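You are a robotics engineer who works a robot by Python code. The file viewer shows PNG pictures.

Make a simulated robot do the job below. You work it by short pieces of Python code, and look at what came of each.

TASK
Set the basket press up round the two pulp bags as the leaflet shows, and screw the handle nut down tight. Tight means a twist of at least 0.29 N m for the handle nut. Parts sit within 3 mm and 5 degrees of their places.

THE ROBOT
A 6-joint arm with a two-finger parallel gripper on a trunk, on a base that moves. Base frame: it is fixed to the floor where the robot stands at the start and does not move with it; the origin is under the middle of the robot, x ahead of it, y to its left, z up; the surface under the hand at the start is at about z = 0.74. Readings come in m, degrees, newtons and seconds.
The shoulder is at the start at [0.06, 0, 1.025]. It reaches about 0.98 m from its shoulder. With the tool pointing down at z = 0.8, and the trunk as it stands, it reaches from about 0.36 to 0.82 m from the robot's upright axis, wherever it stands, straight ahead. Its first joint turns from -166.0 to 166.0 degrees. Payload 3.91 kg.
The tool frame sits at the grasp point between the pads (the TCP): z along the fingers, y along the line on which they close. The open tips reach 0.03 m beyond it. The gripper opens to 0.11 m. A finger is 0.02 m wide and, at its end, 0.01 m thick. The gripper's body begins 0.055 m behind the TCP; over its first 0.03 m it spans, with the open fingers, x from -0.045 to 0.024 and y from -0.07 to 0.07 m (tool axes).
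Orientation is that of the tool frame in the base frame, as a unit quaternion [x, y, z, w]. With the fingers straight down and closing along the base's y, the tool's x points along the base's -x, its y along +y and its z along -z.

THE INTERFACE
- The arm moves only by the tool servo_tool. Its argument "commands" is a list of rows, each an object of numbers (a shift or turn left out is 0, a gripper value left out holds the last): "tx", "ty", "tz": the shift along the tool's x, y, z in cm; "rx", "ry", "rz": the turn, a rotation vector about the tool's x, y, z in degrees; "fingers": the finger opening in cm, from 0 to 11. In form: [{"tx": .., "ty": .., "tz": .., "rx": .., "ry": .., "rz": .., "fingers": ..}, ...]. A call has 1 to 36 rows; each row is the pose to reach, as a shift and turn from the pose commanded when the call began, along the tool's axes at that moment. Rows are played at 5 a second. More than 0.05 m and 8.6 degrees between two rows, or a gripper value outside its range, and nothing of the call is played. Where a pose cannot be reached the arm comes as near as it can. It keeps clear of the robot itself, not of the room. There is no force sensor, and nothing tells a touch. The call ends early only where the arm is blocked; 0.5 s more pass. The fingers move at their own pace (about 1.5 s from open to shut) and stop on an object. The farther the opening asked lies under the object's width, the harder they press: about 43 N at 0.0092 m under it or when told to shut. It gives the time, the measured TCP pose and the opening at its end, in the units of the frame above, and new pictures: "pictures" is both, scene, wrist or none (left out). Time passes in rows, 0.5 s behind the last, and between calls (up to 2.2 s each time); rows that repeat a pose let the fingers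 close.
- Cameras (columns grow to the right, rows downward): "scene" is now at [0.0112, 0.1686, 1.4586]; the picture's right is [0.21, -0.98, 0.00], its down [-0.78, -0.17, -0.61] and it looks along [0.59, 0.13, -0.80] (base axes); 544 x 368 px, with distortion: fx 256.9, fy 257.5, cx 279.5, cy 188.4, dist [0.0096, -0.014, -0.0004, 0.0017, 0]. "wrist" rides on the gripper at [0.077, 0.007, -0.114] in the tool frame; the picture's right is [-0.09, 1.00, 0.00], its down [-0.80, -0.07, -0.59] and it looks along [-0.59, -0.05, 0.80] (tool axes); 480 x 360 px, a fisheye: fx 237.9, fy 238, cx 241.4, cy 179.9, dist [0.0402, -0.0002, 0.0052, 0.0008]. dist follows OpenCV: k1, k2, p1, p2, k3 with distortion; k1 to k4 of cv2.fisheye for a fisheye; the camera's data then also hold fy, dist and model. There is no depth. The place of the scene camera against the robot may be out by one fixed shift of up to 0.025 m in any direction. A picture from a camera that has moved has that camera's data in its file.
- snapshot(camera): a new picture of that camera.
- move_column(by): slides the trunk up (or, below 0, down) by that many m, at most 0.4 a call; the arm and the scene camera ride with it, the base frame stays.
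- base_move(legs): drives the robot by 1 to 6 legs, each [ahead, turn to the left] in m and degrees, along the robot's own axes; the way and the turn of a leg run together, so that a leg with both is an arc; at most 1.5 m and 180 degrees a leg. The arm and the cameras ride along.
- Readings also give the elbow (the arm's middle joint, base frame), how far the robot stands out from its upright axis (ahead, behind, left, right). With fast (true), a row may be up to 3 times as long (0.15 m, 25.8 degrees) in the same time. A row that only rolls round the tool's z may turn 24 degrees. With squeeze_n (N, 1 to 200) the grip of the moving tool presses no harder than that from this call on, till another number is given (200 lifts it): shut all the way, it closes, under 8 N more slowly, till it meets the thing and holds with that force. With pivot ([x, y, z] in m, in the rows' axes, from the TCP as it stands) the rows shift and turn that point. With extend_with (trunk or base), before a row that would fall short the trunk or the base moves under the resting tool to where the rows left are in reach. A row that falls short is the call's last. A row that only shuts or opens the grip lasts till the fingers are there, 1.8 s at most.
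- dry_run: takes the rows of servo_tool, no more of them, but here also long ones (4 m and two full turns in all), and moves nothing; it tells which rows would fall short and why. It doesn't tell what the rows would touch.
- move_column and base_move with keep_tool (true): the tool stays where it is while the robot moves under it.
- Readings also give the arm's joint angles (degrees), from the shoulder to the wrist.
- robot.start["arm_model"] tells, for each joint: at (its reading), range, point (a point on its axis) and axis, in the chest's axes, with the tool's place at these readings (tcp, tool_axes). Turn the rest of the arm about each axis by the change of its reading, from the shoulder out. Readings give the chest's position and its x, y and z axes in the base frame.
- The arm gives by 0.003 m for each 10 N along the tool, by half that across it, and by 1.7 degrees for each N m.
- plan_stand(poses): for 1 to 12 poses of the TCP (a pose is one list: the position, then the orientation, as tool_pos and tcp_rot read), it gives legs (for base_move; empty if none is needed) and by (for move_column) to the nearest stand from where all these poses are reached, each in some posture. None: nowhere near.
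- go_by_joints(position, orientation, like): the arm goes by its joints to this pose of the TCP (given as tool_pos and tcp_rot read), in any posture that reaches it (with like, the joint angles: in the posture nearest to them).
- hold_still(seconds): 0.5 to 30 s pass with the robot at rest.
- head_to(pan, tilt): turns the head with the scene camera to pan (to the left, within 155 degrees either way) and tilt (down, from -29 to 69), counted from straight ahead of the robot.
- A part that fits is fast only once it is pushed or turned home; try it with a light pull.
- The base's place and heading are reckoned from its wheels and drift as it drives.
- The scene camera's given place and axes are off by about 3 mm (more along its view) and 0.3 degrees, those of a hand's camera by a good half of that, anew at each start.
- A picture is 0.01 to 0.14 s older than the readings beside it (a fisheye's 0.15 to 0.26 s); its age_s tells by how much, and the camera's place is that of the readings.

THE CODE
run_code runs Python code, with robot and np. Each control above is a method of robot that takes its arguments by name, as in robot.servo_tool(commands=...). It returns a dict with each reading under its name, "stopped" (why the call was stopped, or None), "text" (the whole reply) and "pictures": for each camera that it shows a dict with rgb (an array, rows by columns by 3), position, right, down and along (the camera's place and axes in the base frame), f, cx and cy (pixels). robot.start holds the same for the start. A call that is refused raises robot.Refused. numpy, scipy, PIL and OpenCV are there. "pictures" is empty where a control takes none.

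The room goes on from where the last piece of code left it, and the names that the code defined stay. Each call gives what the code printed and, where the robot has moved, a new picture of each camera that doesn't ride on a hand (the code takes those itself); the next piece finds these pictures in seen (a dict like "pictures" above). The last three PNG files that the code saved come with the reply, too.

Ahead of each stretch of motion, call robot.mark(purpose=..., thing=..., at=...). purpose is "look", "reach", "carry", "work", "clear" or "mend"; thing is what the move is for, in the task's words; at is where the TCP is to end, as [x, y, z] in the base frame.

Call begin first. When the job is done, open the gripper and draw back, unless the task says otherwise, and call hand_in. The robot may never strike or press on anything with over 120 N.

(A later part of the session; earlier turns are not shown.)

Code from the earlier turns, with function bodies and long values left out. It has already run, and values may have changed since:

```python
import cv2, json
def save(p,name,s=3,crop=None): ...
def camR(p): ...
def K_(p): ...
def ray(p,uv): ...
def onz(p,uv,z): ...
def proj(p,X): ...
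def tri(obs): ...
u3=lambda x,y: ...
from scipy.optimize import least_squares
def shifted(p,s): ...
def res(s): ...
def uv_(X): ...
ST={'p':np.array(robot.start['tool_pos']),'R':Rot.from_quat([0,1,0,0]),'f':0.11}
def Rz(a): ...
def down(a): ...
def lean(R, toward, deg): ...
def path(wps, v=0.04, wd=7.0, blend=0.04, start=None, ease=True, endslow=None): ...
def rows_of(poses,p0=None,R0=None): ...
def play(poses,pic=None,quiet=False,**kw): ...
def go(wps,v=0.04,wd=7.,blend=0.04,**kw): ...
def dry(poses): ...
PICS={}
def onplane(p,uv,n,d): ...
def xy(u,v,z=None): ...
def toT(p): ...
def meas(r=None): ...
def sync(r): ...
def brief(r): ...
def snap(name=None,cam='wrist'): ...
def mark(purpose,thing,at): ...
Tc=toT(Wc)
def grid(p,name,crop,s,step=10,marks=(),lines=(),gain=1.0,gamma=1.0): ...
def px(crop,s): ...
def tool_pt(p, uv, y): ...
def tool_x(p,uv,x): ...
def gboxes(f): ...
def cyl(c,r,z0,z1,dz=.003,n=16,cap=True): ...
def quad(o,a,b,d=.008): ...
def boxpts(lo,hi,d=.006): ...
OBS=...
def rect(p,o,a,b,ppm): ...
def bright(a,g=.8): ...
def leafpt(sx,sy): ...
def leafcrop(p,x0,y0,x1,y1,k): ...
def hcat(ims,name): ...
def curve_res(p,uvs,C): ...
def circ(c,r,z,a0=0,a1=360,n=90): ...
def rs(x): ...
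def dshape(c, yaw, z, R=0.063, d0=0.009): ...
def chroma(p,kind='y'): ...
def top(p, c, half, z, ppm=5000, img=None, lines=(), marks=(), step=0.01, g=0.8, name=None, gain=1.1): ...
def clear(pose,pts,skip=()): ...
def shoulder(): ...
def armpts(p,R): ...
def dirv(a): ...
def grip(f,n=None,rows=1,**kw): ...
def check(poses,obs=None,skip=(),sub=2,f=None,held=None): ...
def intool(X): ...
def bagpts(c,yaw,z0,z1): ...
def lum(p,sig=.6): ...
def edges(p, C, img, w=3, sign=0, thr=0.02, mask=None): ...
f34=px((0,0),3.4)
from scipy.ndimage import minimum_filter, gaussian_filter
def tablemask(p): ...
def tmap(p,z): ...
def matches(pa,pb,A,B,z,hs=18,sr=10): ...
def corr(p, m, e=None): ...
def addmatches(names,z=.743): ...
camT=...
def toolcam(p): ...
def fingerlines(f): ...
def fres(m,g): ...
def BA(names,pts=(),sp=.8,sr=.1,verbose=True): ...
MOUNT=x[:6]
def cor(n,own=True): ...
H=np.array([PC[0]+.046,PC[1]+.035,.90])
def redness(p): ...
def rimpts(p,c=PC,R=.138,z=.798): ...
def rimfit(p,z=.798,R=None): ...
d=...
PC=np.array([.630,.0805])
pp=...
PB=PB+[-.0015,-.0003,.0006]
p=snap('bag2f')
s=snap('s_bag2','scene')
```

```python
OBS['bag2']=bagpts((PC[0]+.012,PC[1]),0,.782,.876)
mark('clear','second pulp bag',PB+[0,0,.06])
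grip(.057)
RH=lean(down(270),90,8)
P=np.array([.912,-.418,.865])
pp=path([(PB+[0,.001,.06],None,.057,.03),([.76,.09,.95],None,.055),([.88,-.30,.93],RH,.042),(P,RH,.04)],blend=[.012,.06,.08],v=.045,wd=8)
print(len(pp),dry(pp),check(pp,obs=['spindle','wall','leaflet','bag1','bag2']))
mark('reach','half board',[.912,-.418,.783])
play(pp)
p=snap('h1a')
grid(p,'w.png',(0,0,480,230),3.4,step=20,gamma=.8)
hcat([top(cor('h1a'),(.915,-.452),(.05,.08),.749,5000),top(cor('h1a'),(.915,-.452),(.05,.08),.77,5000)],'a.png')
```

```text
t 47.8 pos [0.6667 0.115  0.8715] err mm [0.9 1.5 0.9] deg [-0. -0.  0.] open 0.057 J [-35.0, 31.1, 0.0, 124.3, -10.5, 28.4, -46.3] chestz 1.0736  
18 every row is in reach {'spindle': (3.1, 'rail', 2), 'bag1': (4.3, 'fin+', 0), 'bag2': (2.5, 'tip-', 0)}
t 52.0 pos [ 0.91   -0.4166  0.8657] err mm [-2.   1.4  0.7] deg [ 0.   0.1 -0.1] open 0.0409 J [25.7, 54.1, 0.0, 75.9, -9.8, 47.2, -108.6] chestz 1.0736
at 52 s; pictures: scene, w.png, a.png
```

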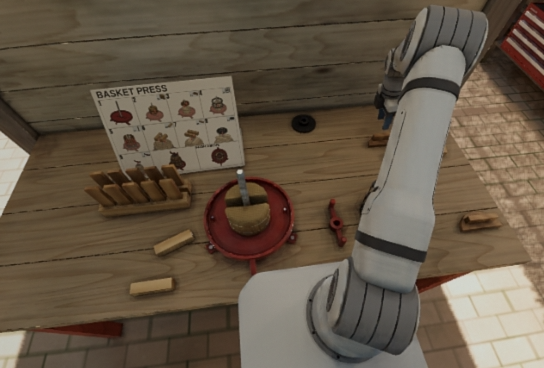

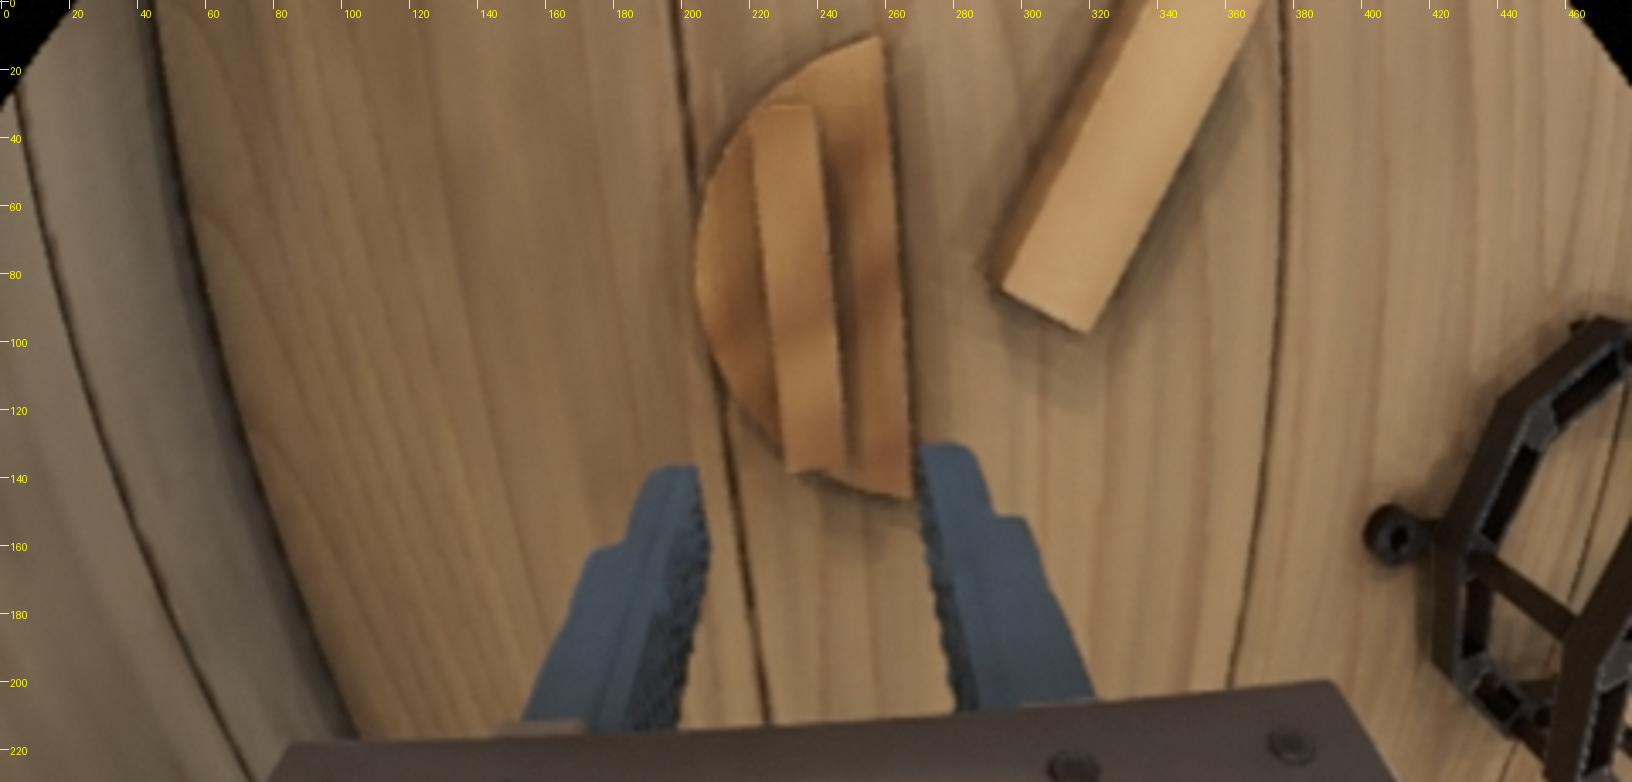

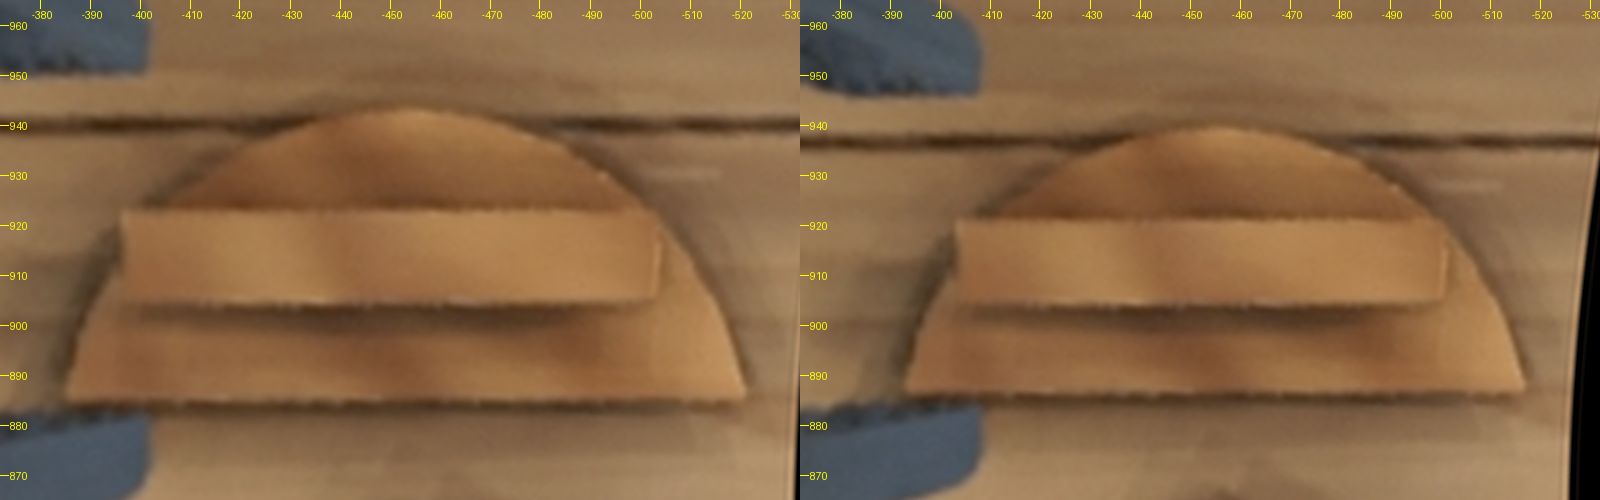

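```python
def gate(pp,minc=4,**kw):
    d=dry(pp); c=check(pp,**kw); print(len(pp),d,c)
    if not d.startswith('every'): raise RuntimeError('reach')
    if any(v[0]<minc for v in c.values()): raise RuntimeError('clearance')
RH=lean(down(270.2),90.2,8)
G=np.array([.9126,-.419,.7875])
mark('reach','half board',G)
go([(G+[0,0,.04],RH,.036),(G,RH,.034,.018)],v=.03,blend=.015)
pb=snap('h1b')
grip(0.0,25)
q=snap('h1c')
def sweep(pa,pb,c,half,zs,ppm=2000,sr=8):
    out=[]
    for z in zs:
        I=[]
        for p in (pa,pb):
            q=dict(p); q['rgb']=np.log(p['rgb'].astype(np.float32).mean(2)+5); e=0 if p is pa else sr/ppm
            a=rect(q,(c[0]+half[0]+e,c[1]+half[1]+e,z),(0,-2*(half[1]+e)-1e-9,0),(-2*(half[0]+e)-1e-9,0,0),ppm); I.append((gaussian_filter(a,1)-gaussian_filter(a,6)).astype(np.float32))
        m=cv2.matchTemplate(I[1],I[0],cv2.TM_CCOEFF_NORMED); i,j=np.unravel_index(m.argmax(),m.shape); out.append((z,round(float(m.max()),2),float(-(i-sr)/ppm*1000),float(-(j-sr)/ppm*1000)))
    return out
def locked(n):  # picture shifted so that the tray's rim sits on PC
    p=cor(n); x,k,s=rimfit(p); q=dict(p); q['position']=p['position']+np.r_[PC-x[:2],0]; return q
print(sweep(locked('bag1g'),locked('bag2d'),(.59,.062),(.016,.018),[.868,.872,.876,.880]))
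hcat([top(cor('h1b'),(.915,-.452),(.05,.08),.752,5000),top(cor('h1c'),(.915,-.452),(.05,.08),.752,5000)],'a.png')
hcat([top(cor('h1b'),(.915,-.452),(.05,.08),.777,5000),top(cor('h1a'),(.915,-.452),(.05,.08),.777,5000)],'b.png')
```

```text
t 53.4 pos [ 0.9118 -0.4203  0.7881] err mm [-0.8 -1.3  0.6] deg [ 0.1  0.2 -0.3] open 0.0347 J [25.8, 61.7, 0.0, 74.0, -10.9, 41.5, -107.2] chestz 1.0737  
t 54.6 pos [ 0.9117 -0.4203  0.7881] err mm [-0.9 -1.3  0.6] deg [ 0.   0.1 -0.3] open 0.0153 J [25.8, 61.6, 0.0, 74.1, -10.9, 41.4, -107.1] chestz 1.0736  
[(0.868, 0.48, 0.5, 1.0), (0.872, 0.56, -3.0, 4.0), (0.876, 0.51, -1.5, 2.0), (0.88, 0.59, -2.0, 4.0)]
at 55 s; pictures: scene, a.png, b.png
```

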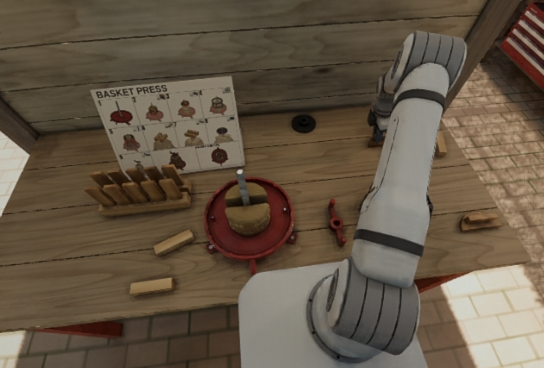

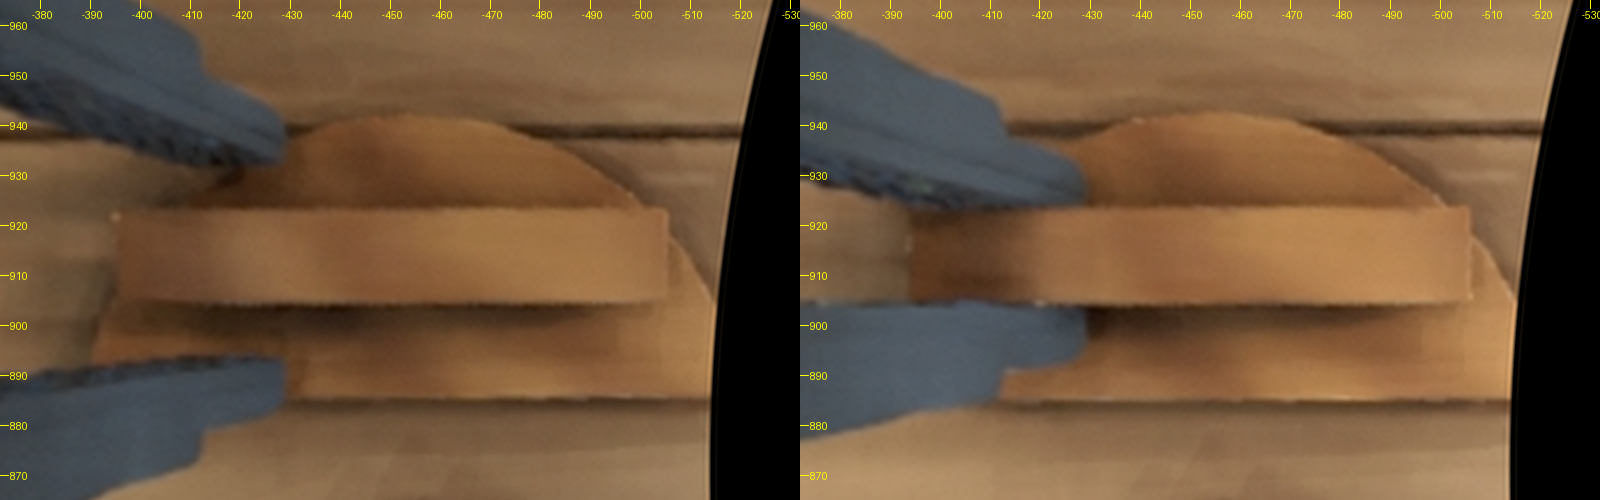

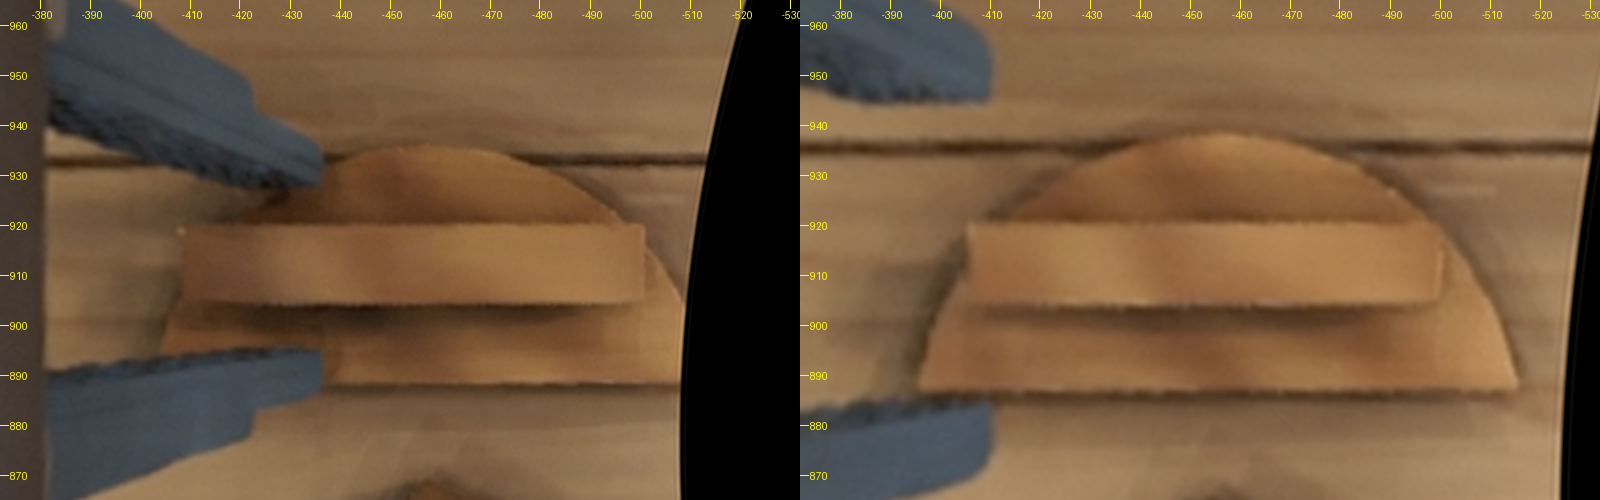

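```python
def boardpts(c,yaw,z0,z1):
    d=dshape(c,yaw,0,.068,.0105); d=np.concatenate([np.linspace(d[i],d[i+1],3 if i<24 else 40) for i in range(len(d)-1)])
    return np.concatenate([d+[0,0,z] for z in np.linspace(z0,z1,3)])
HB=intool(boardpts((.885,-.453),0,.741,.75))
RP=lean(down(270.2),90.2,8)
H=np.array([PC[0]+.0377+.006,PC[1]+.0345,.942])
pp=path([(G+[0,0,.09],None),([.80,-.05,.97],RP),(H+[.05,0,.02],RP),(H,RP,None,.022)],blend=[.05,.08,.025],v=.045)
gate(pp,f=.016,held=HB)
mark('carry','half board',H-[.006,0,.016])
play(pp)
p=snap('h1d')
grid(p,'w.png',(0,0,480,230),3.4,step=20,gamma=.8)
try: print(rimfit(cor('h1d')))
except Exception as e: print(e)
zb=.750+H[2]-.7875
hcat([top(cor('h1d'),(.655,.08),(.06,.08),zb,5000,lines=[circ(PC+[.006,0],.068,zb)]),top(cor('h1d'),(.655,.08),(.06,.08),zb+.024,5000)],'a.png')
```

```text
19 every row is in reach {'spindle': (9.7, 'rail', 17), 'held/spindle': (7.7, 18), 'held/bag1': (34.4, 18), 'bag2': (35.0, 'tip-', 18), 'held/bag2': (19.7, 18)}
t 58.8 pos [0.6723 0.1145 0.943 ] err mm [-1.4 -0.5  1. ] deg [ 0.1  0.2 -0.3] open 0.0153 J [-35.2, 23.2, 0.0, 121.5, -9.8, 40.4, -46.3] chestz 1.0736  
(array([0.6285, 0.0801, 0.1346]), 94, np.float64(0.31668251707205186))
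at 59 s; pictures: scene, w.png, a.png
```

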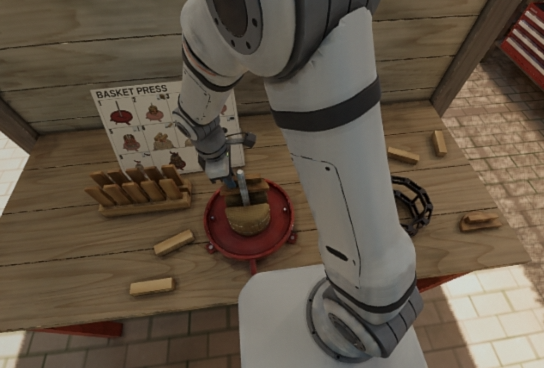

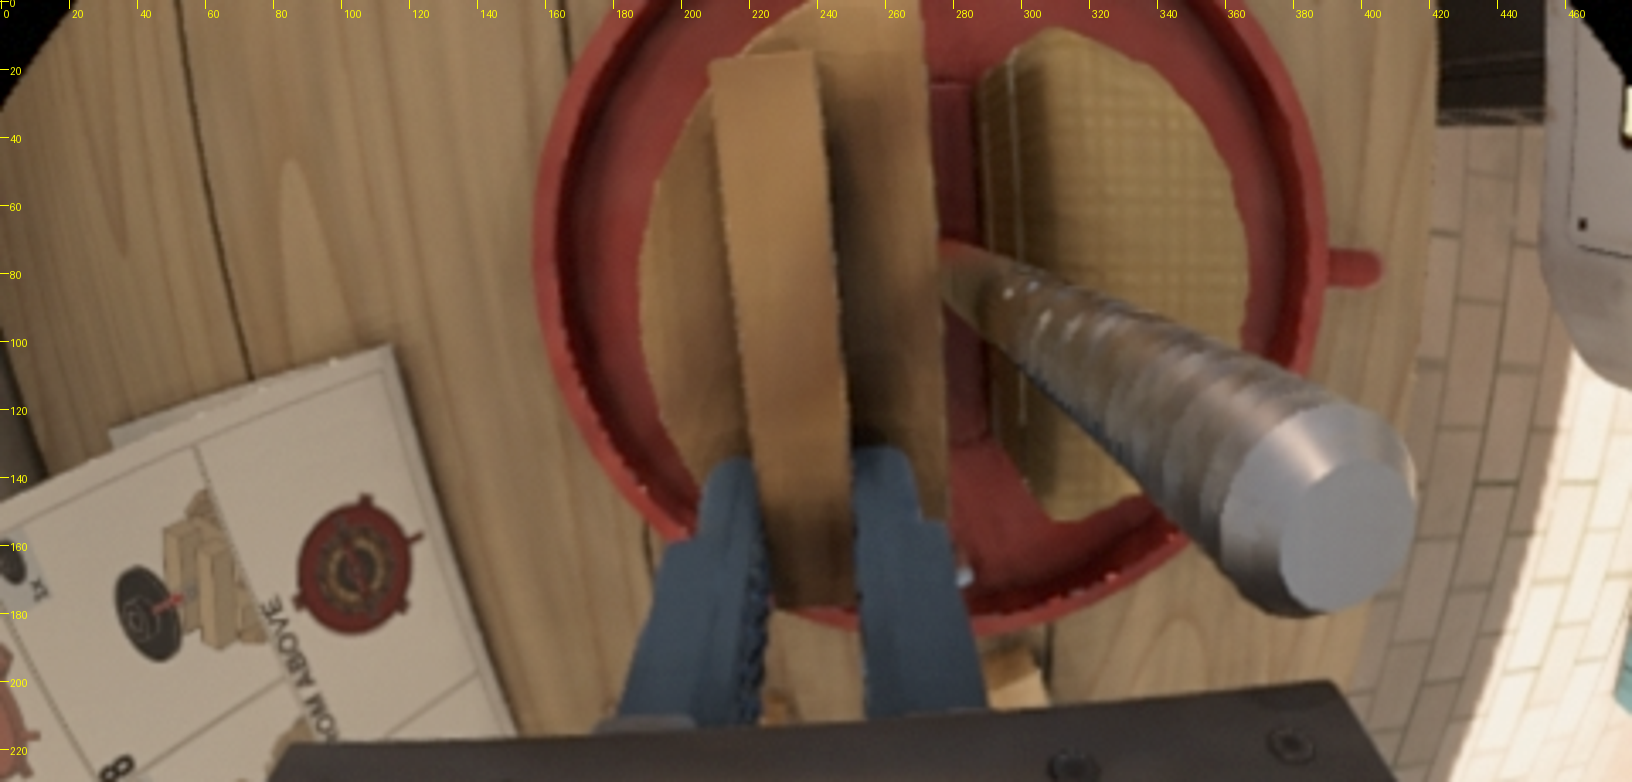

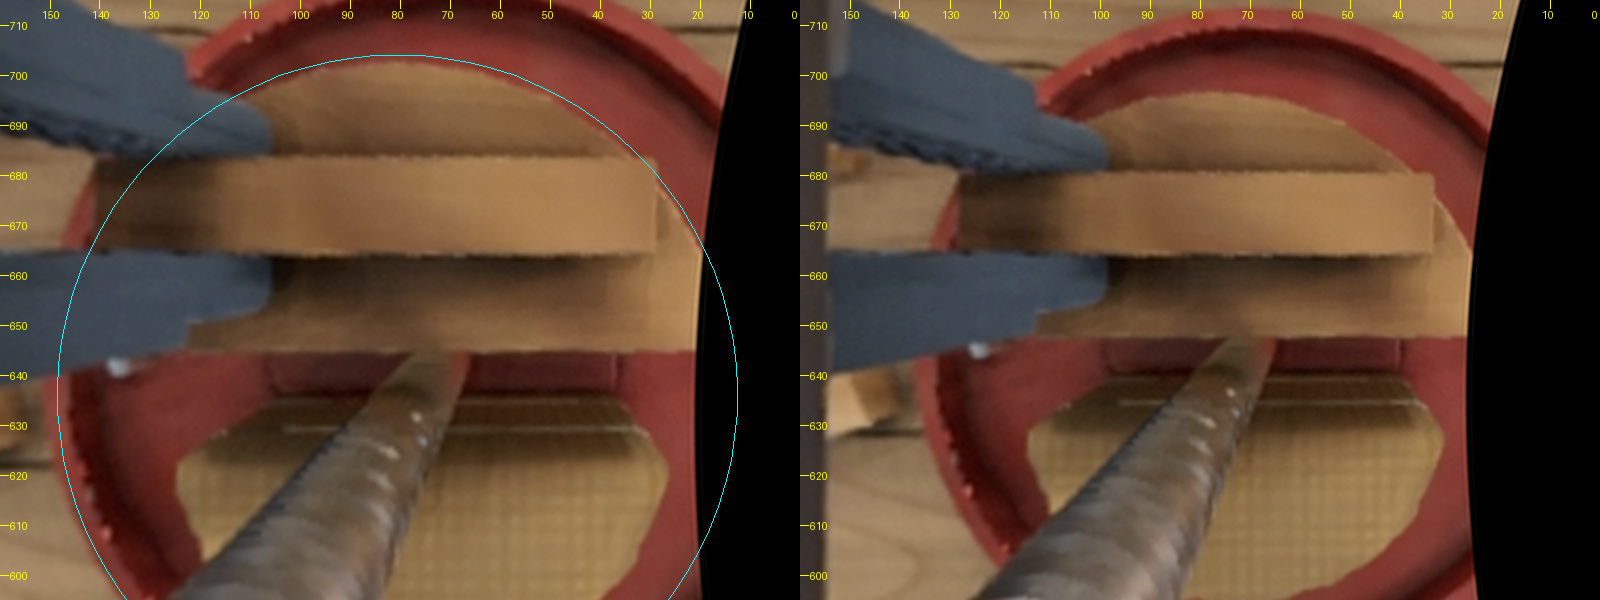

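```python
p=cor('h1d'); d=ray(p,f34(1347,537)); c=np.array([.6285,.0801]); t=(c-p['position'][:2])@d[:2]/(d[:2]@d[:2]); print('spindle top',p['position']+t*d,p['position'])
PB=np.array([H[0]-.0065,H[1]-.0007,.9245])
pp=path([(PB+[0,0,.009],None),(PB,None,None,.005)],v=.01,blend=.002)
gate(pp,f=.016)
play(pp)
p=snap('h1e'); print(rimfit(cor('h1e')))
zb=.750+meas()[0][2]-.7881
hcat([top(locked('h1e'),(.655,.08),(.06,.08),zb,5000,lines=[circ(PC,.068,zb)]),top(locked('h1e'),(.655,.08),(.06,.08),zb+.024,5000)],'a.png')
```

```text
spindle top [0.6288 0.0806 1.0135] [0.6636 0.0582 1.0604]
5 every row is in reach {'spindle': (9.1, 'rail', 4), 'bag1': (35.9, 'tip+', 4), 'bag2': (17.6, 'tip-', 4)}
t 60.1 pos [0.6666 0.1154 0.926 ] err mm [-0.6  1.1  1.5] deg [ 0.1 -0.  -0.2] open 0.0153 J [-35.7, 24.7, 0.0, 122.7, -10.5, 37.7, -45.0] chestz 1.0737  
(array([0.6302, 0.0808, 0.1348]), 114, np.float64(0.30328539598188026))
at 60 s; pictures: scene, a.png
```

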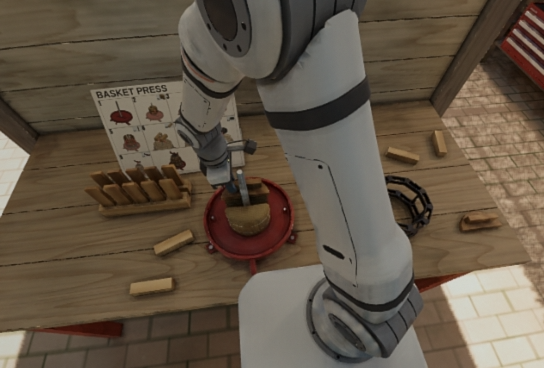

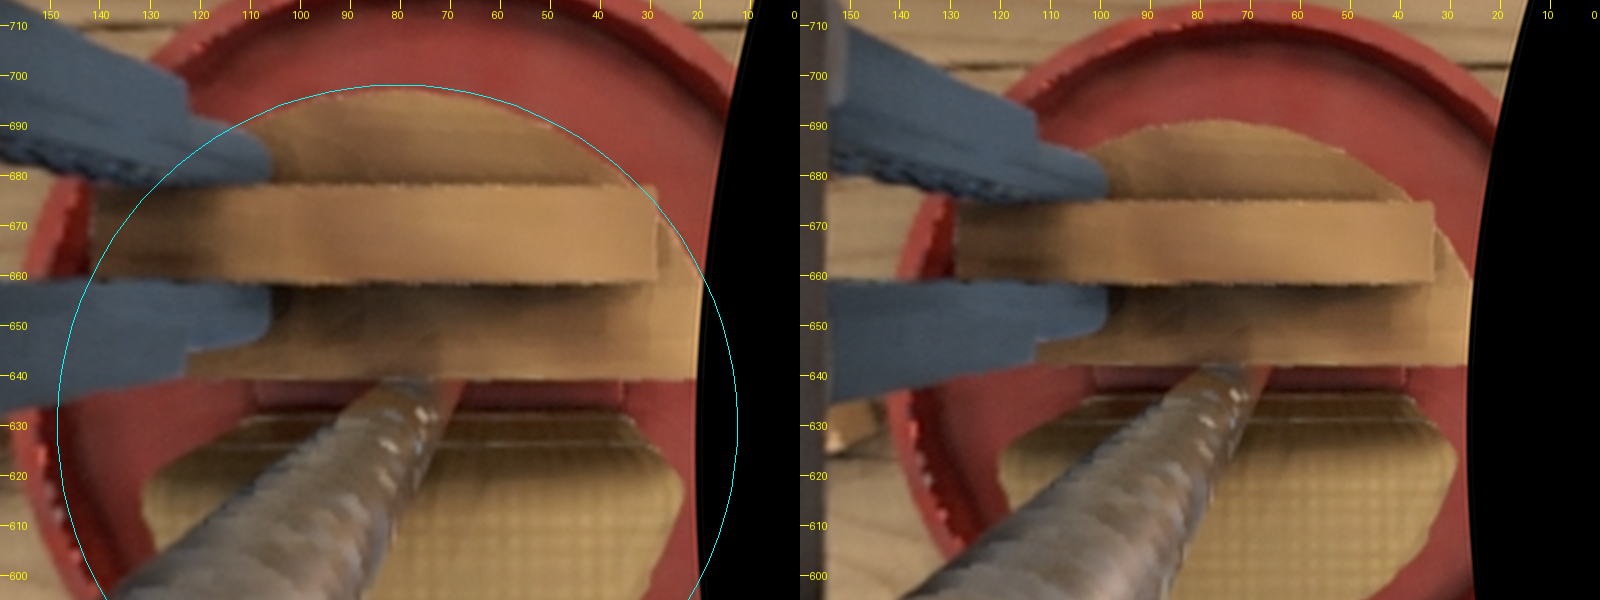

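```python
OBS['spindle']=cyl(PC,.0085,.79,1.0145)
PB=PB+[.0007,-.0002,-.002]
play([(PB,ST['R'],0)])
snap('h1f')
mark('clear','half board',PB+[0,0,.04])
grip(.026)
snap('h1g')
zb=.887
hcat([top(locked(n),(.655,.08),(.06,.08),zb+.024,5000) for n in ('h1f','h1g')],'a.png')
f7=px((345,115),7); s=PICS['s_bag2']
print('half2',onz(s,[f7(820,803),f7(1093,768)],.75),onz(s,[f7(870,738),f7(1075,715)],.774),'half1',onz(s,[f7(165,213),f7(402,190)],.75))
```

```text
t 60.5 pos [0.6668 0.1155 0.926 ] err mm [-1.1  1.4  3.5] deg [ 0.   0.1 -0.3] open 0.0153 J [-35.7, 24.8, 0.0, 122.6, -10.4, 37.8, -45.2] chestz 1.0738  
t 61.1 pos [0.6665 0.117  0.9221] err mm [-1.4  2.9 -0.4] deg [ 0.   0.1 -0.3] open 0.0258 J [-35.7, 25.1, 0.0, 122.7, -10.5, 37.4, -45.0] chestz 1.0735  
half2 [[ 0.5163 -0.5635  0.75  ]
 [ 0.5164 -0.6941  0.75  ]] [[ 0.5346 -0.5811  0.774 ]
 [ 0.5334 -0.6772  0.774 ]] half1 [[ 0.8871 -0.3815  0.75  ]
 [ 0.8866 -0.5154  0.75  ]]
at 61 s; pictures: scene, a.png
```

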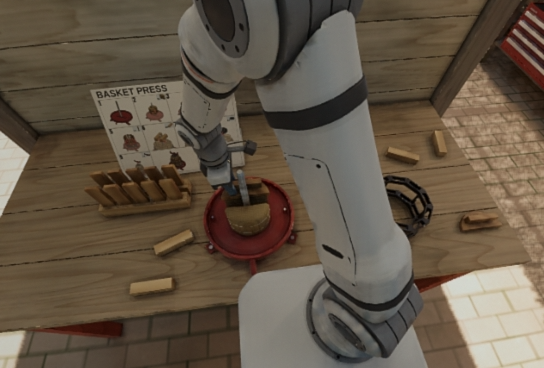

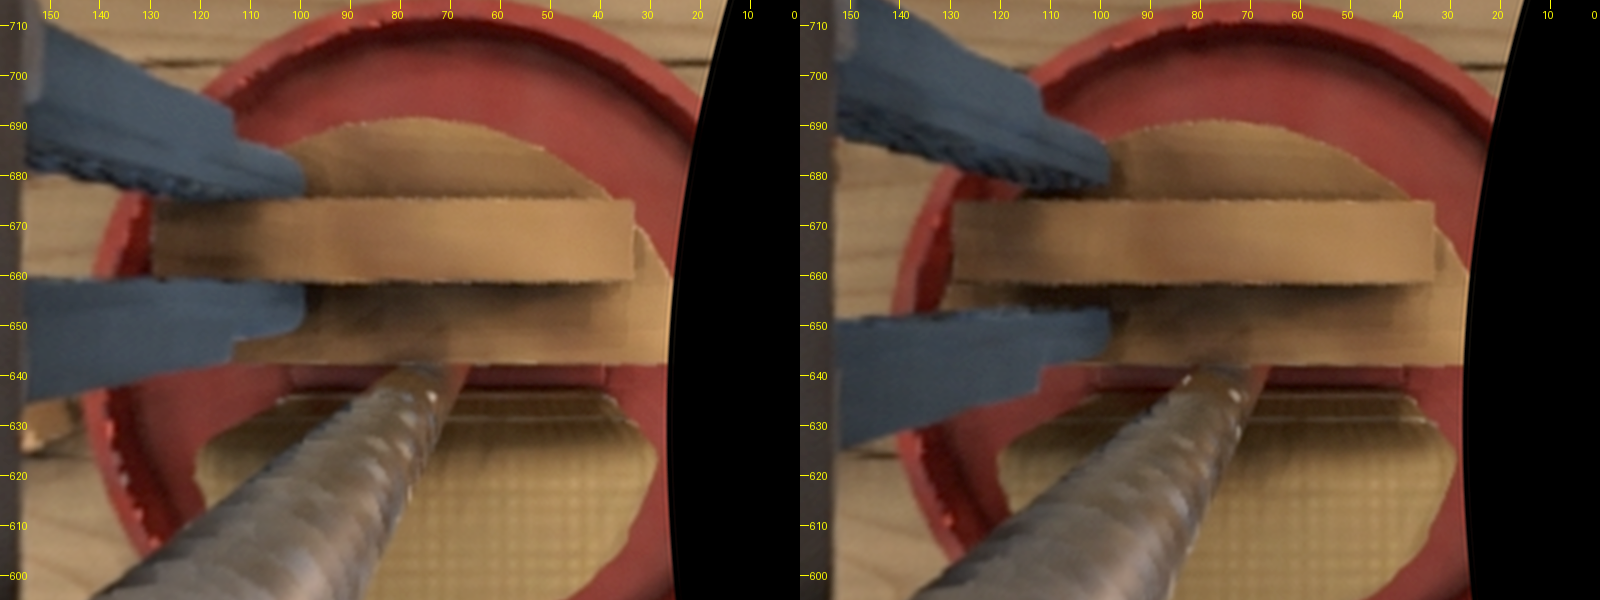

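```python
OBS['board1']=np.concatenate([boardpts((PC[0]+.0095,PC[1]),0,.878,.888),boxpts((.659,.033,.888),(.675,.129,.912),.004)])
OBS['hoop0']=cyl((.615,-.385),.095,.74,.83,.01,40)
RH=lean(down(90),270,8)
P=np.array([.533,-.667,.865])
pp=path([(PB+[0,.002,.05],None,.026,.025),([.77,.10,.985],None,.034),([.72,-.30,.98],down(190),.04),(P+[0,.02,.04],RH,.04),(P,RH,.04,.03)],blend=[.012,.06,.1,.02],v=.048,wd=8.3)
gate(pp,minc=3.5,obs=['spindle','leaflet','board1','hoop0'])
mark('reach','second half board',[.533,-.667,.7875])
play(pp)
p=snap('h2a')
grid(p,'w.png',(0,0,480,230),3.4,step=20,gamma=.8)
hcat([top(cor('h2a'),(.535,-.633),(.05,.08),.750,5000),top(cor('h2a'),(.535,-.633),(.05,.08),.774,5000)],'a.png')
```

```text
29 would fall short: row 28, 29 (row 28: joint 6 at its end (1 is at the shoulder); short by 0.012 m and 163.0 degrees; another posture of the arm reaches the last pose; with extend_with the robot looks for a place from which the rows are in reach) {'spindle': (9.0, 'rail', 0), 'board1': (4.1, 'tip+', 0)}
Traceback (most recent call last):
  File "code42", line 7, in <module>
    gate(pp,minc=3.5,obs=['spindle','leaflet','board1','hoop0'])
    ~~~~^^^^^^^^^^^^^^^^^^^^^^^^^^^^^^^^^^^^^^^^^^^^^^^^^^^^^^^^
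  File "code38", line 4, in gate
    if not d.startswith('every'): raise RuntimeError('reach')
                                  ^^^^^^^^^^^^^^^^^^^^^^^^^^^
RuntimeError: reach
at 61 s; pictures: scene
```

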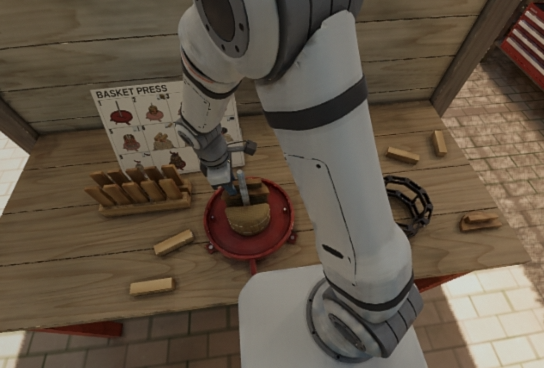

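```python
def rows_of(poses,p0=None,R0=None):
    p0=ST['p'] if p0 is None else p0; R0=ST['R'] if R0 is None else R0; out=[]; prev=np.zeros(3)
    for p,R,f in poses:
        t=R0.inv().apply(p-p0)*100; rv=np.degrees((R0.inv()*R).as_rotvec()); n=np.linalg.norm(rv)
        if n>1e-6: rv=min((rv+k*360*rv/n for k in(-1,0,1)),key=lambda c:np.linalg.norm(c-prev))
        prev=rv
        out.append(dict(tx=float(t[0]),ty=float(t[1]),tz=float(t[2]),rx=float(rv[0]),ry=float(rv[1]),rz=float(rv[2]),fingers=float(np.clip(f*100,0,11))))
    return out
gate(pp,minc=3.5,obs=['spindle','leaflet','board1','hoop0'])
mark('reach','second half board',[.533,-.667,.7875])
play(pp)
p=snap('h2a')
grid(p,'w.png',(0,0,480,230),3.4,step=20,gamma=.8)
hcat([top(cor('h2a'),(.535,-.633),(.05,.08),.750,5000),top(cor('h2a'),(.535,-.633),(.05,.08),.774,5000)],'a.png')
```

```text
29 every row is in reach {'spindle': (9.0, 'rail', 0), 'board1': (4.1, 'tip+', 0)}
t 67.4 pos [ 0.5338 -0.6652  0.8659] err mm [0.8 1.8 0.9] deg [ 0.  -0.2 -0.1] open 0.0391 J [70.4, 49.8, 0.0, 85.0, 3.5, 52.7, 17.9] chestz 1.0736
at 67 s; pictures: scene, w.png, a.png
```

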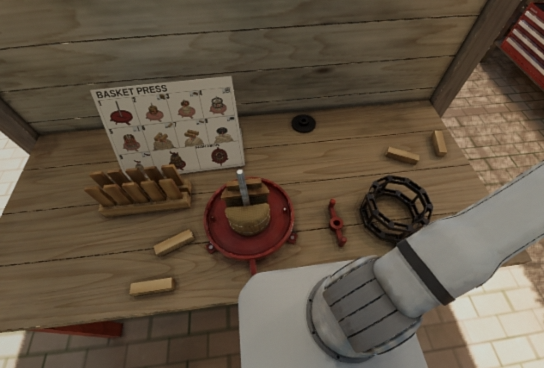

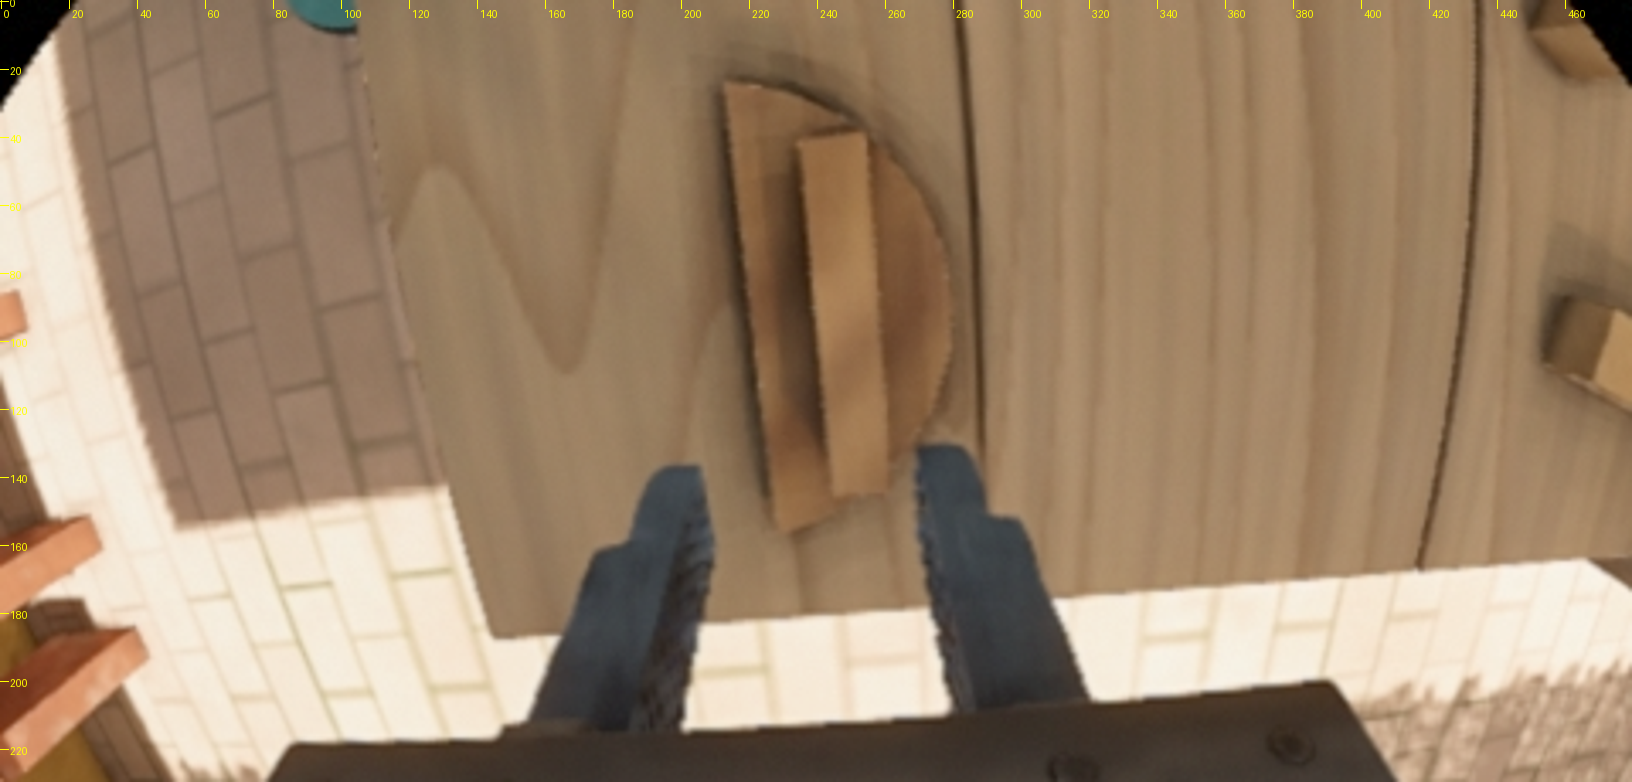

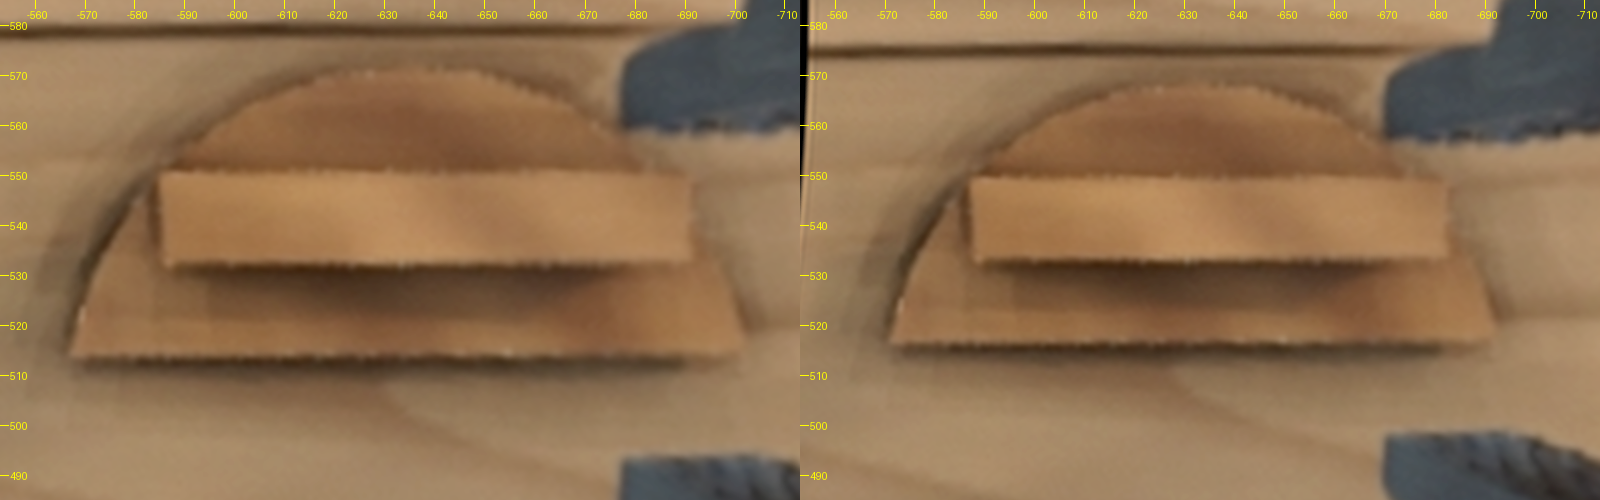

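```python
G=np.array([.5412,-.6695,.7875])
go([(G+[0,0,.04],RH,.036),(G,RH,.034,.018)],v=.03,blend=.015)
grip(0.0,25)
q=snap('h2c')
top(cor('h2c'),(.535,-.633),(.05,.08),.774,5000,name='b.png')
HB=intool(boardpts((.514,-.635),0,.741,.75))
RP=lean(down(270),90,8)
H=np.array([PC[0]-.0375-.006,PC[1]+.0345,.942])
pp=path([(G+[0,0,.10],None),([.60,-.36,1.02],down(175)),([.585,-.06,1.06],lean(down(255),90,6)),([.572,.115,1.03],RP),(H,RP,None,.025)],blend=[.05,.1,.06,.04],v=.048,wd=8.3)
gate(pp,f=.016,held=HB)
mark('carry','second half board',H-[-.006,0,.016])
play(pp)
p=snap('h2d'); print(rimfit(cor('h2d')))
grid(p,'w.png',(0,0,480,230),3.4,step=20,gamma=.8)
zb=.750+H[2]-.7875
hcat([top(locked('h2d'),(.605,.08),(.06,.08),zb,5000,lines=[circ(PC-[.006,0],.068,zb)]),top(locked('h2d'),(.605,.08),(.06,.08),zb+.024,5000)],'a.png')
```

```text
t 69.1 pos [ 0.5419 -0.6691  0.7886] err mm [0.7 0.4 1.1] deg [ 0.2 -0.1  0. ] open 0.0343 J [69.8, 58.4, 0.0, 81.8, 3.9, 47.5, 17.9] chestz 1.0736  
t 70.3 pos [ 0.5421 -0.6692  0.7885] err mm [0.9 0.3 1. ] deg [ 0.1 -0.   0. ] open 0.0151 J [69.8, 58.4, 0.0, 81.8, 3.9, 47.5, 18.0] chestz 1.0736  
30 every row is in reach {'spindle': (9.9, 'rail', 29), 'held/spindle': (8.0, 29), 'bag1': (34.9, 'tip+', 29), 'held/bag1': (19.7, 29), 'held/bag2': (34.4, 29), 'held/board1': (26.9, 29)}
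t 76.7 pos [0.5871 0.1153 0.9429] err mm [0.6 0.3 0.9] deg [-0.2 -0.2 -0. ] open 0.0151 J [-43.3, 16.7, 0.0, 132.8, -10.1, 36.4, -37.5] chestz 1.0736  
(array([0.6295, 0.0805, 0.1341]), 98, np.float64(0.3373748342890138))
at 77 s; pictures: scene, b.png, w.png, a.png
```

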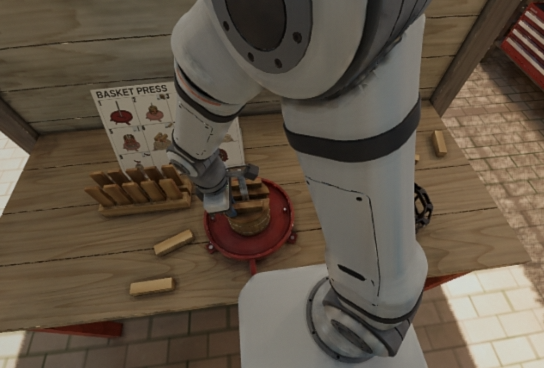

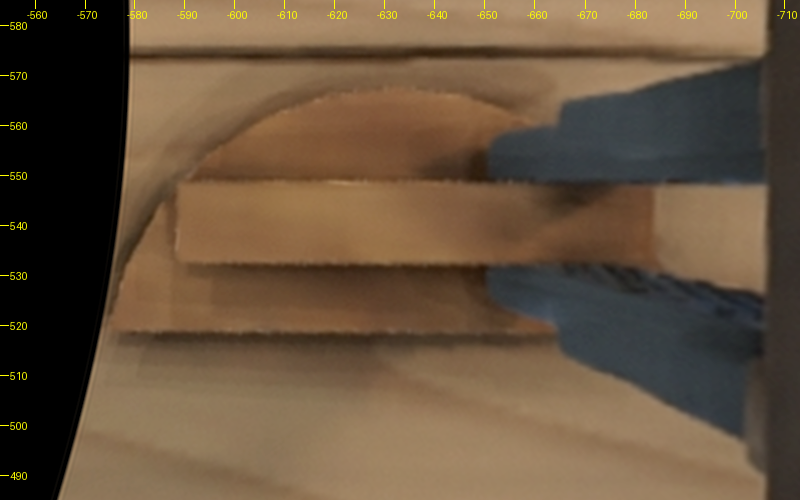

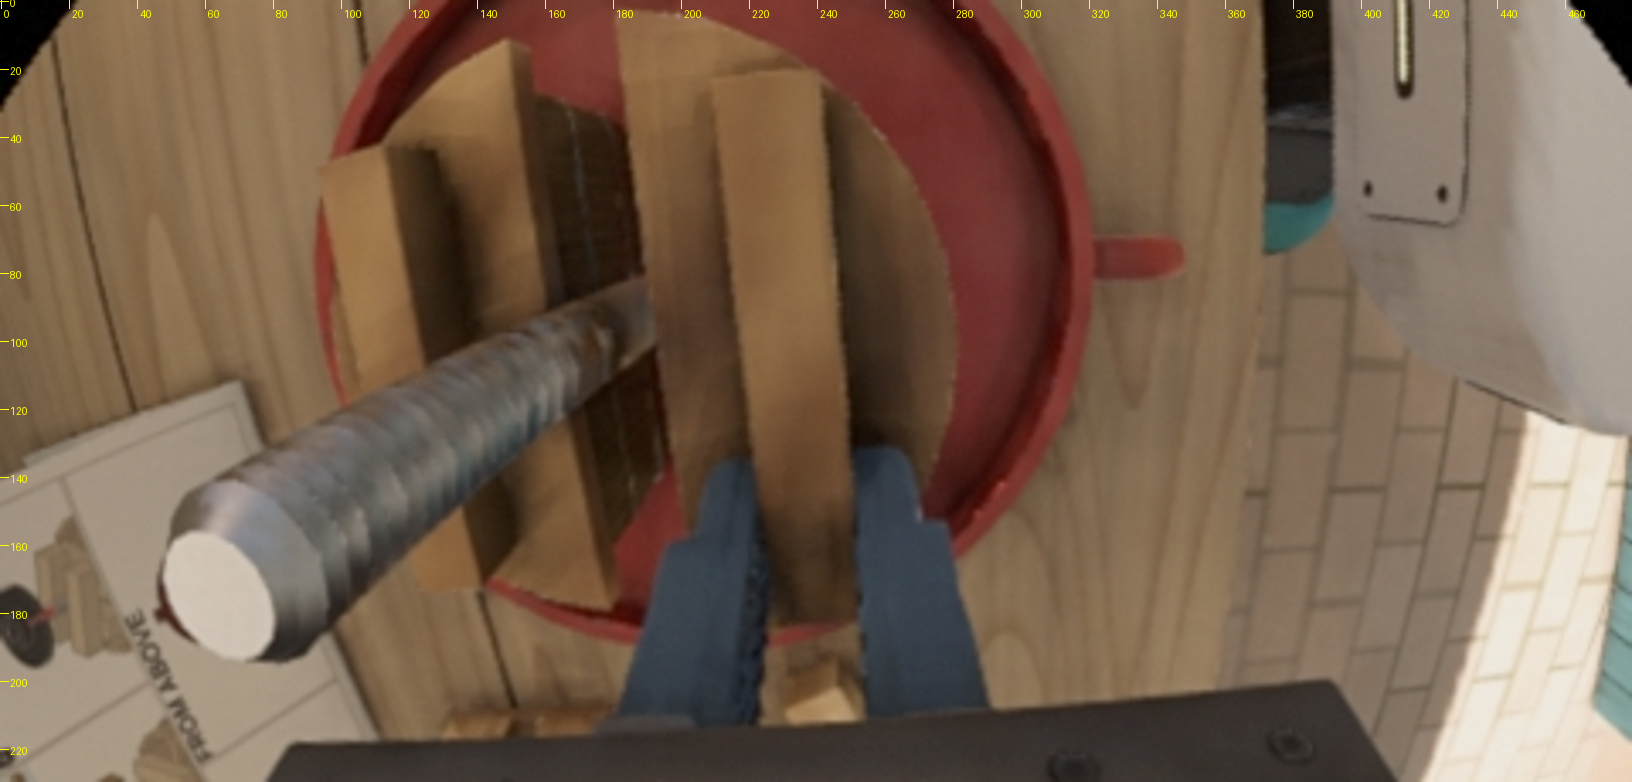

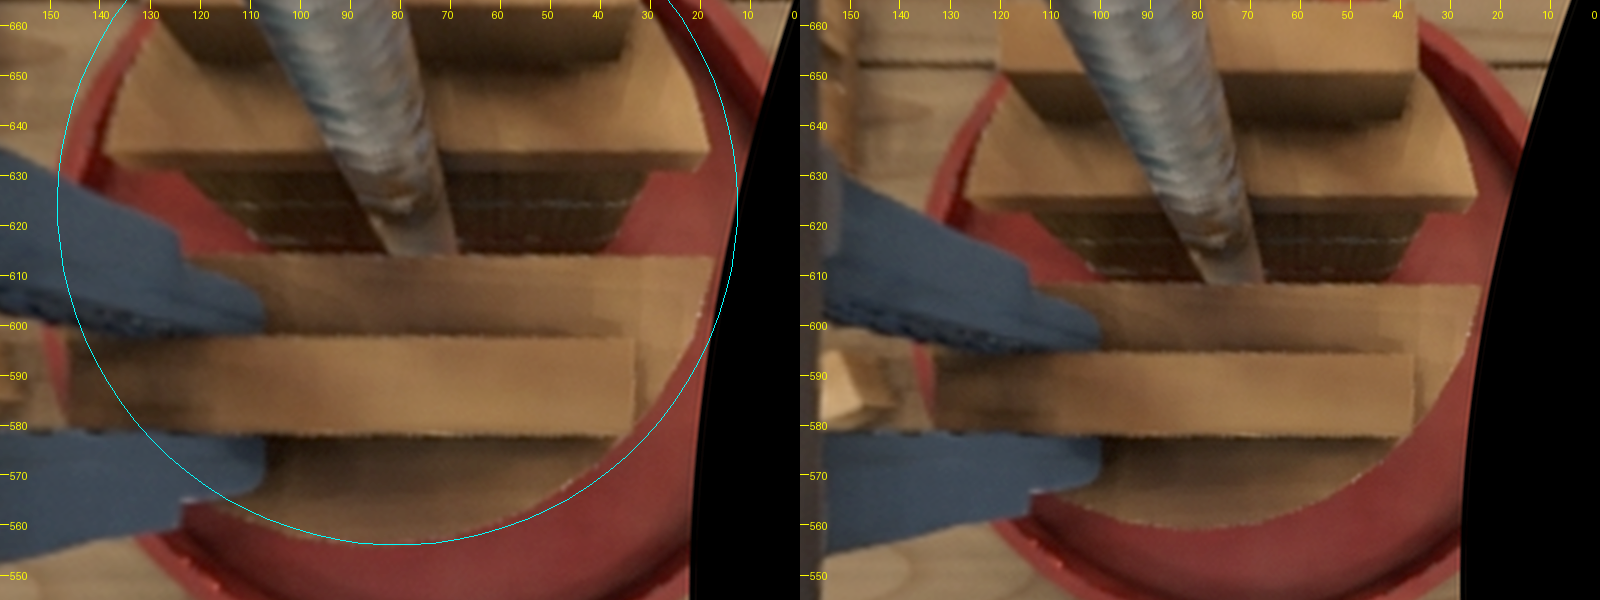

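```python
PN=['bag1d','bag1e','bag1f','bag1g','bag2d','bag2e','bag2f','h1d','h1e','h1f','h1g','h2d']
for z in (.798,.802,.806,.81):
    F=np.array([rimfit(cor(n),z)[0] for n in PN]); print(z,F.mean(0),F.std(0)*1000)
print('spindle top',tri([(cor('h1d'),f34(1347,537)),(cor('h2d'),f34(218,595))]))
for n in ('h1c','h1d','h2c','h2d'):
    p=PICS[n];tp,tR=p['tool'][:2]; print(n,tR.inv().apply(p['position']-tp)-camT)
hcat([grid(PICS[n],None,(175,0,295,200),3.4,step=20) for n in ('h1c','h1d','h2c','h2d')],'a.png')
```

```text
0.798 [0.6297 0.0803 0.1352] [0.6534 0.6479 0.6239]
0.802 [0.6298 0.0802 0.1327] [1.0065 0.3826 0.4451]
0.806 [0.6298 0.0801 0.1302] [1.5347 0.5847 0.4861]
0.81 [0.6298 0.0801 0.1277] [2.1105 1.0032 0.7098]
spindle top (array([0.6284, 0.0806, 1.0128]), [array([-0.1, -1.1]), array([0.1, 0.9])])
h1c [-0.002  -0.0005 -0.0015]
h1d [-0.0024  0.0001  0.0006]
h2c [-0.0003 -0.0015  0.0012]
h2d [-0.0028  0.0018  0.0003]
at 77 s; pictures: a.png
```

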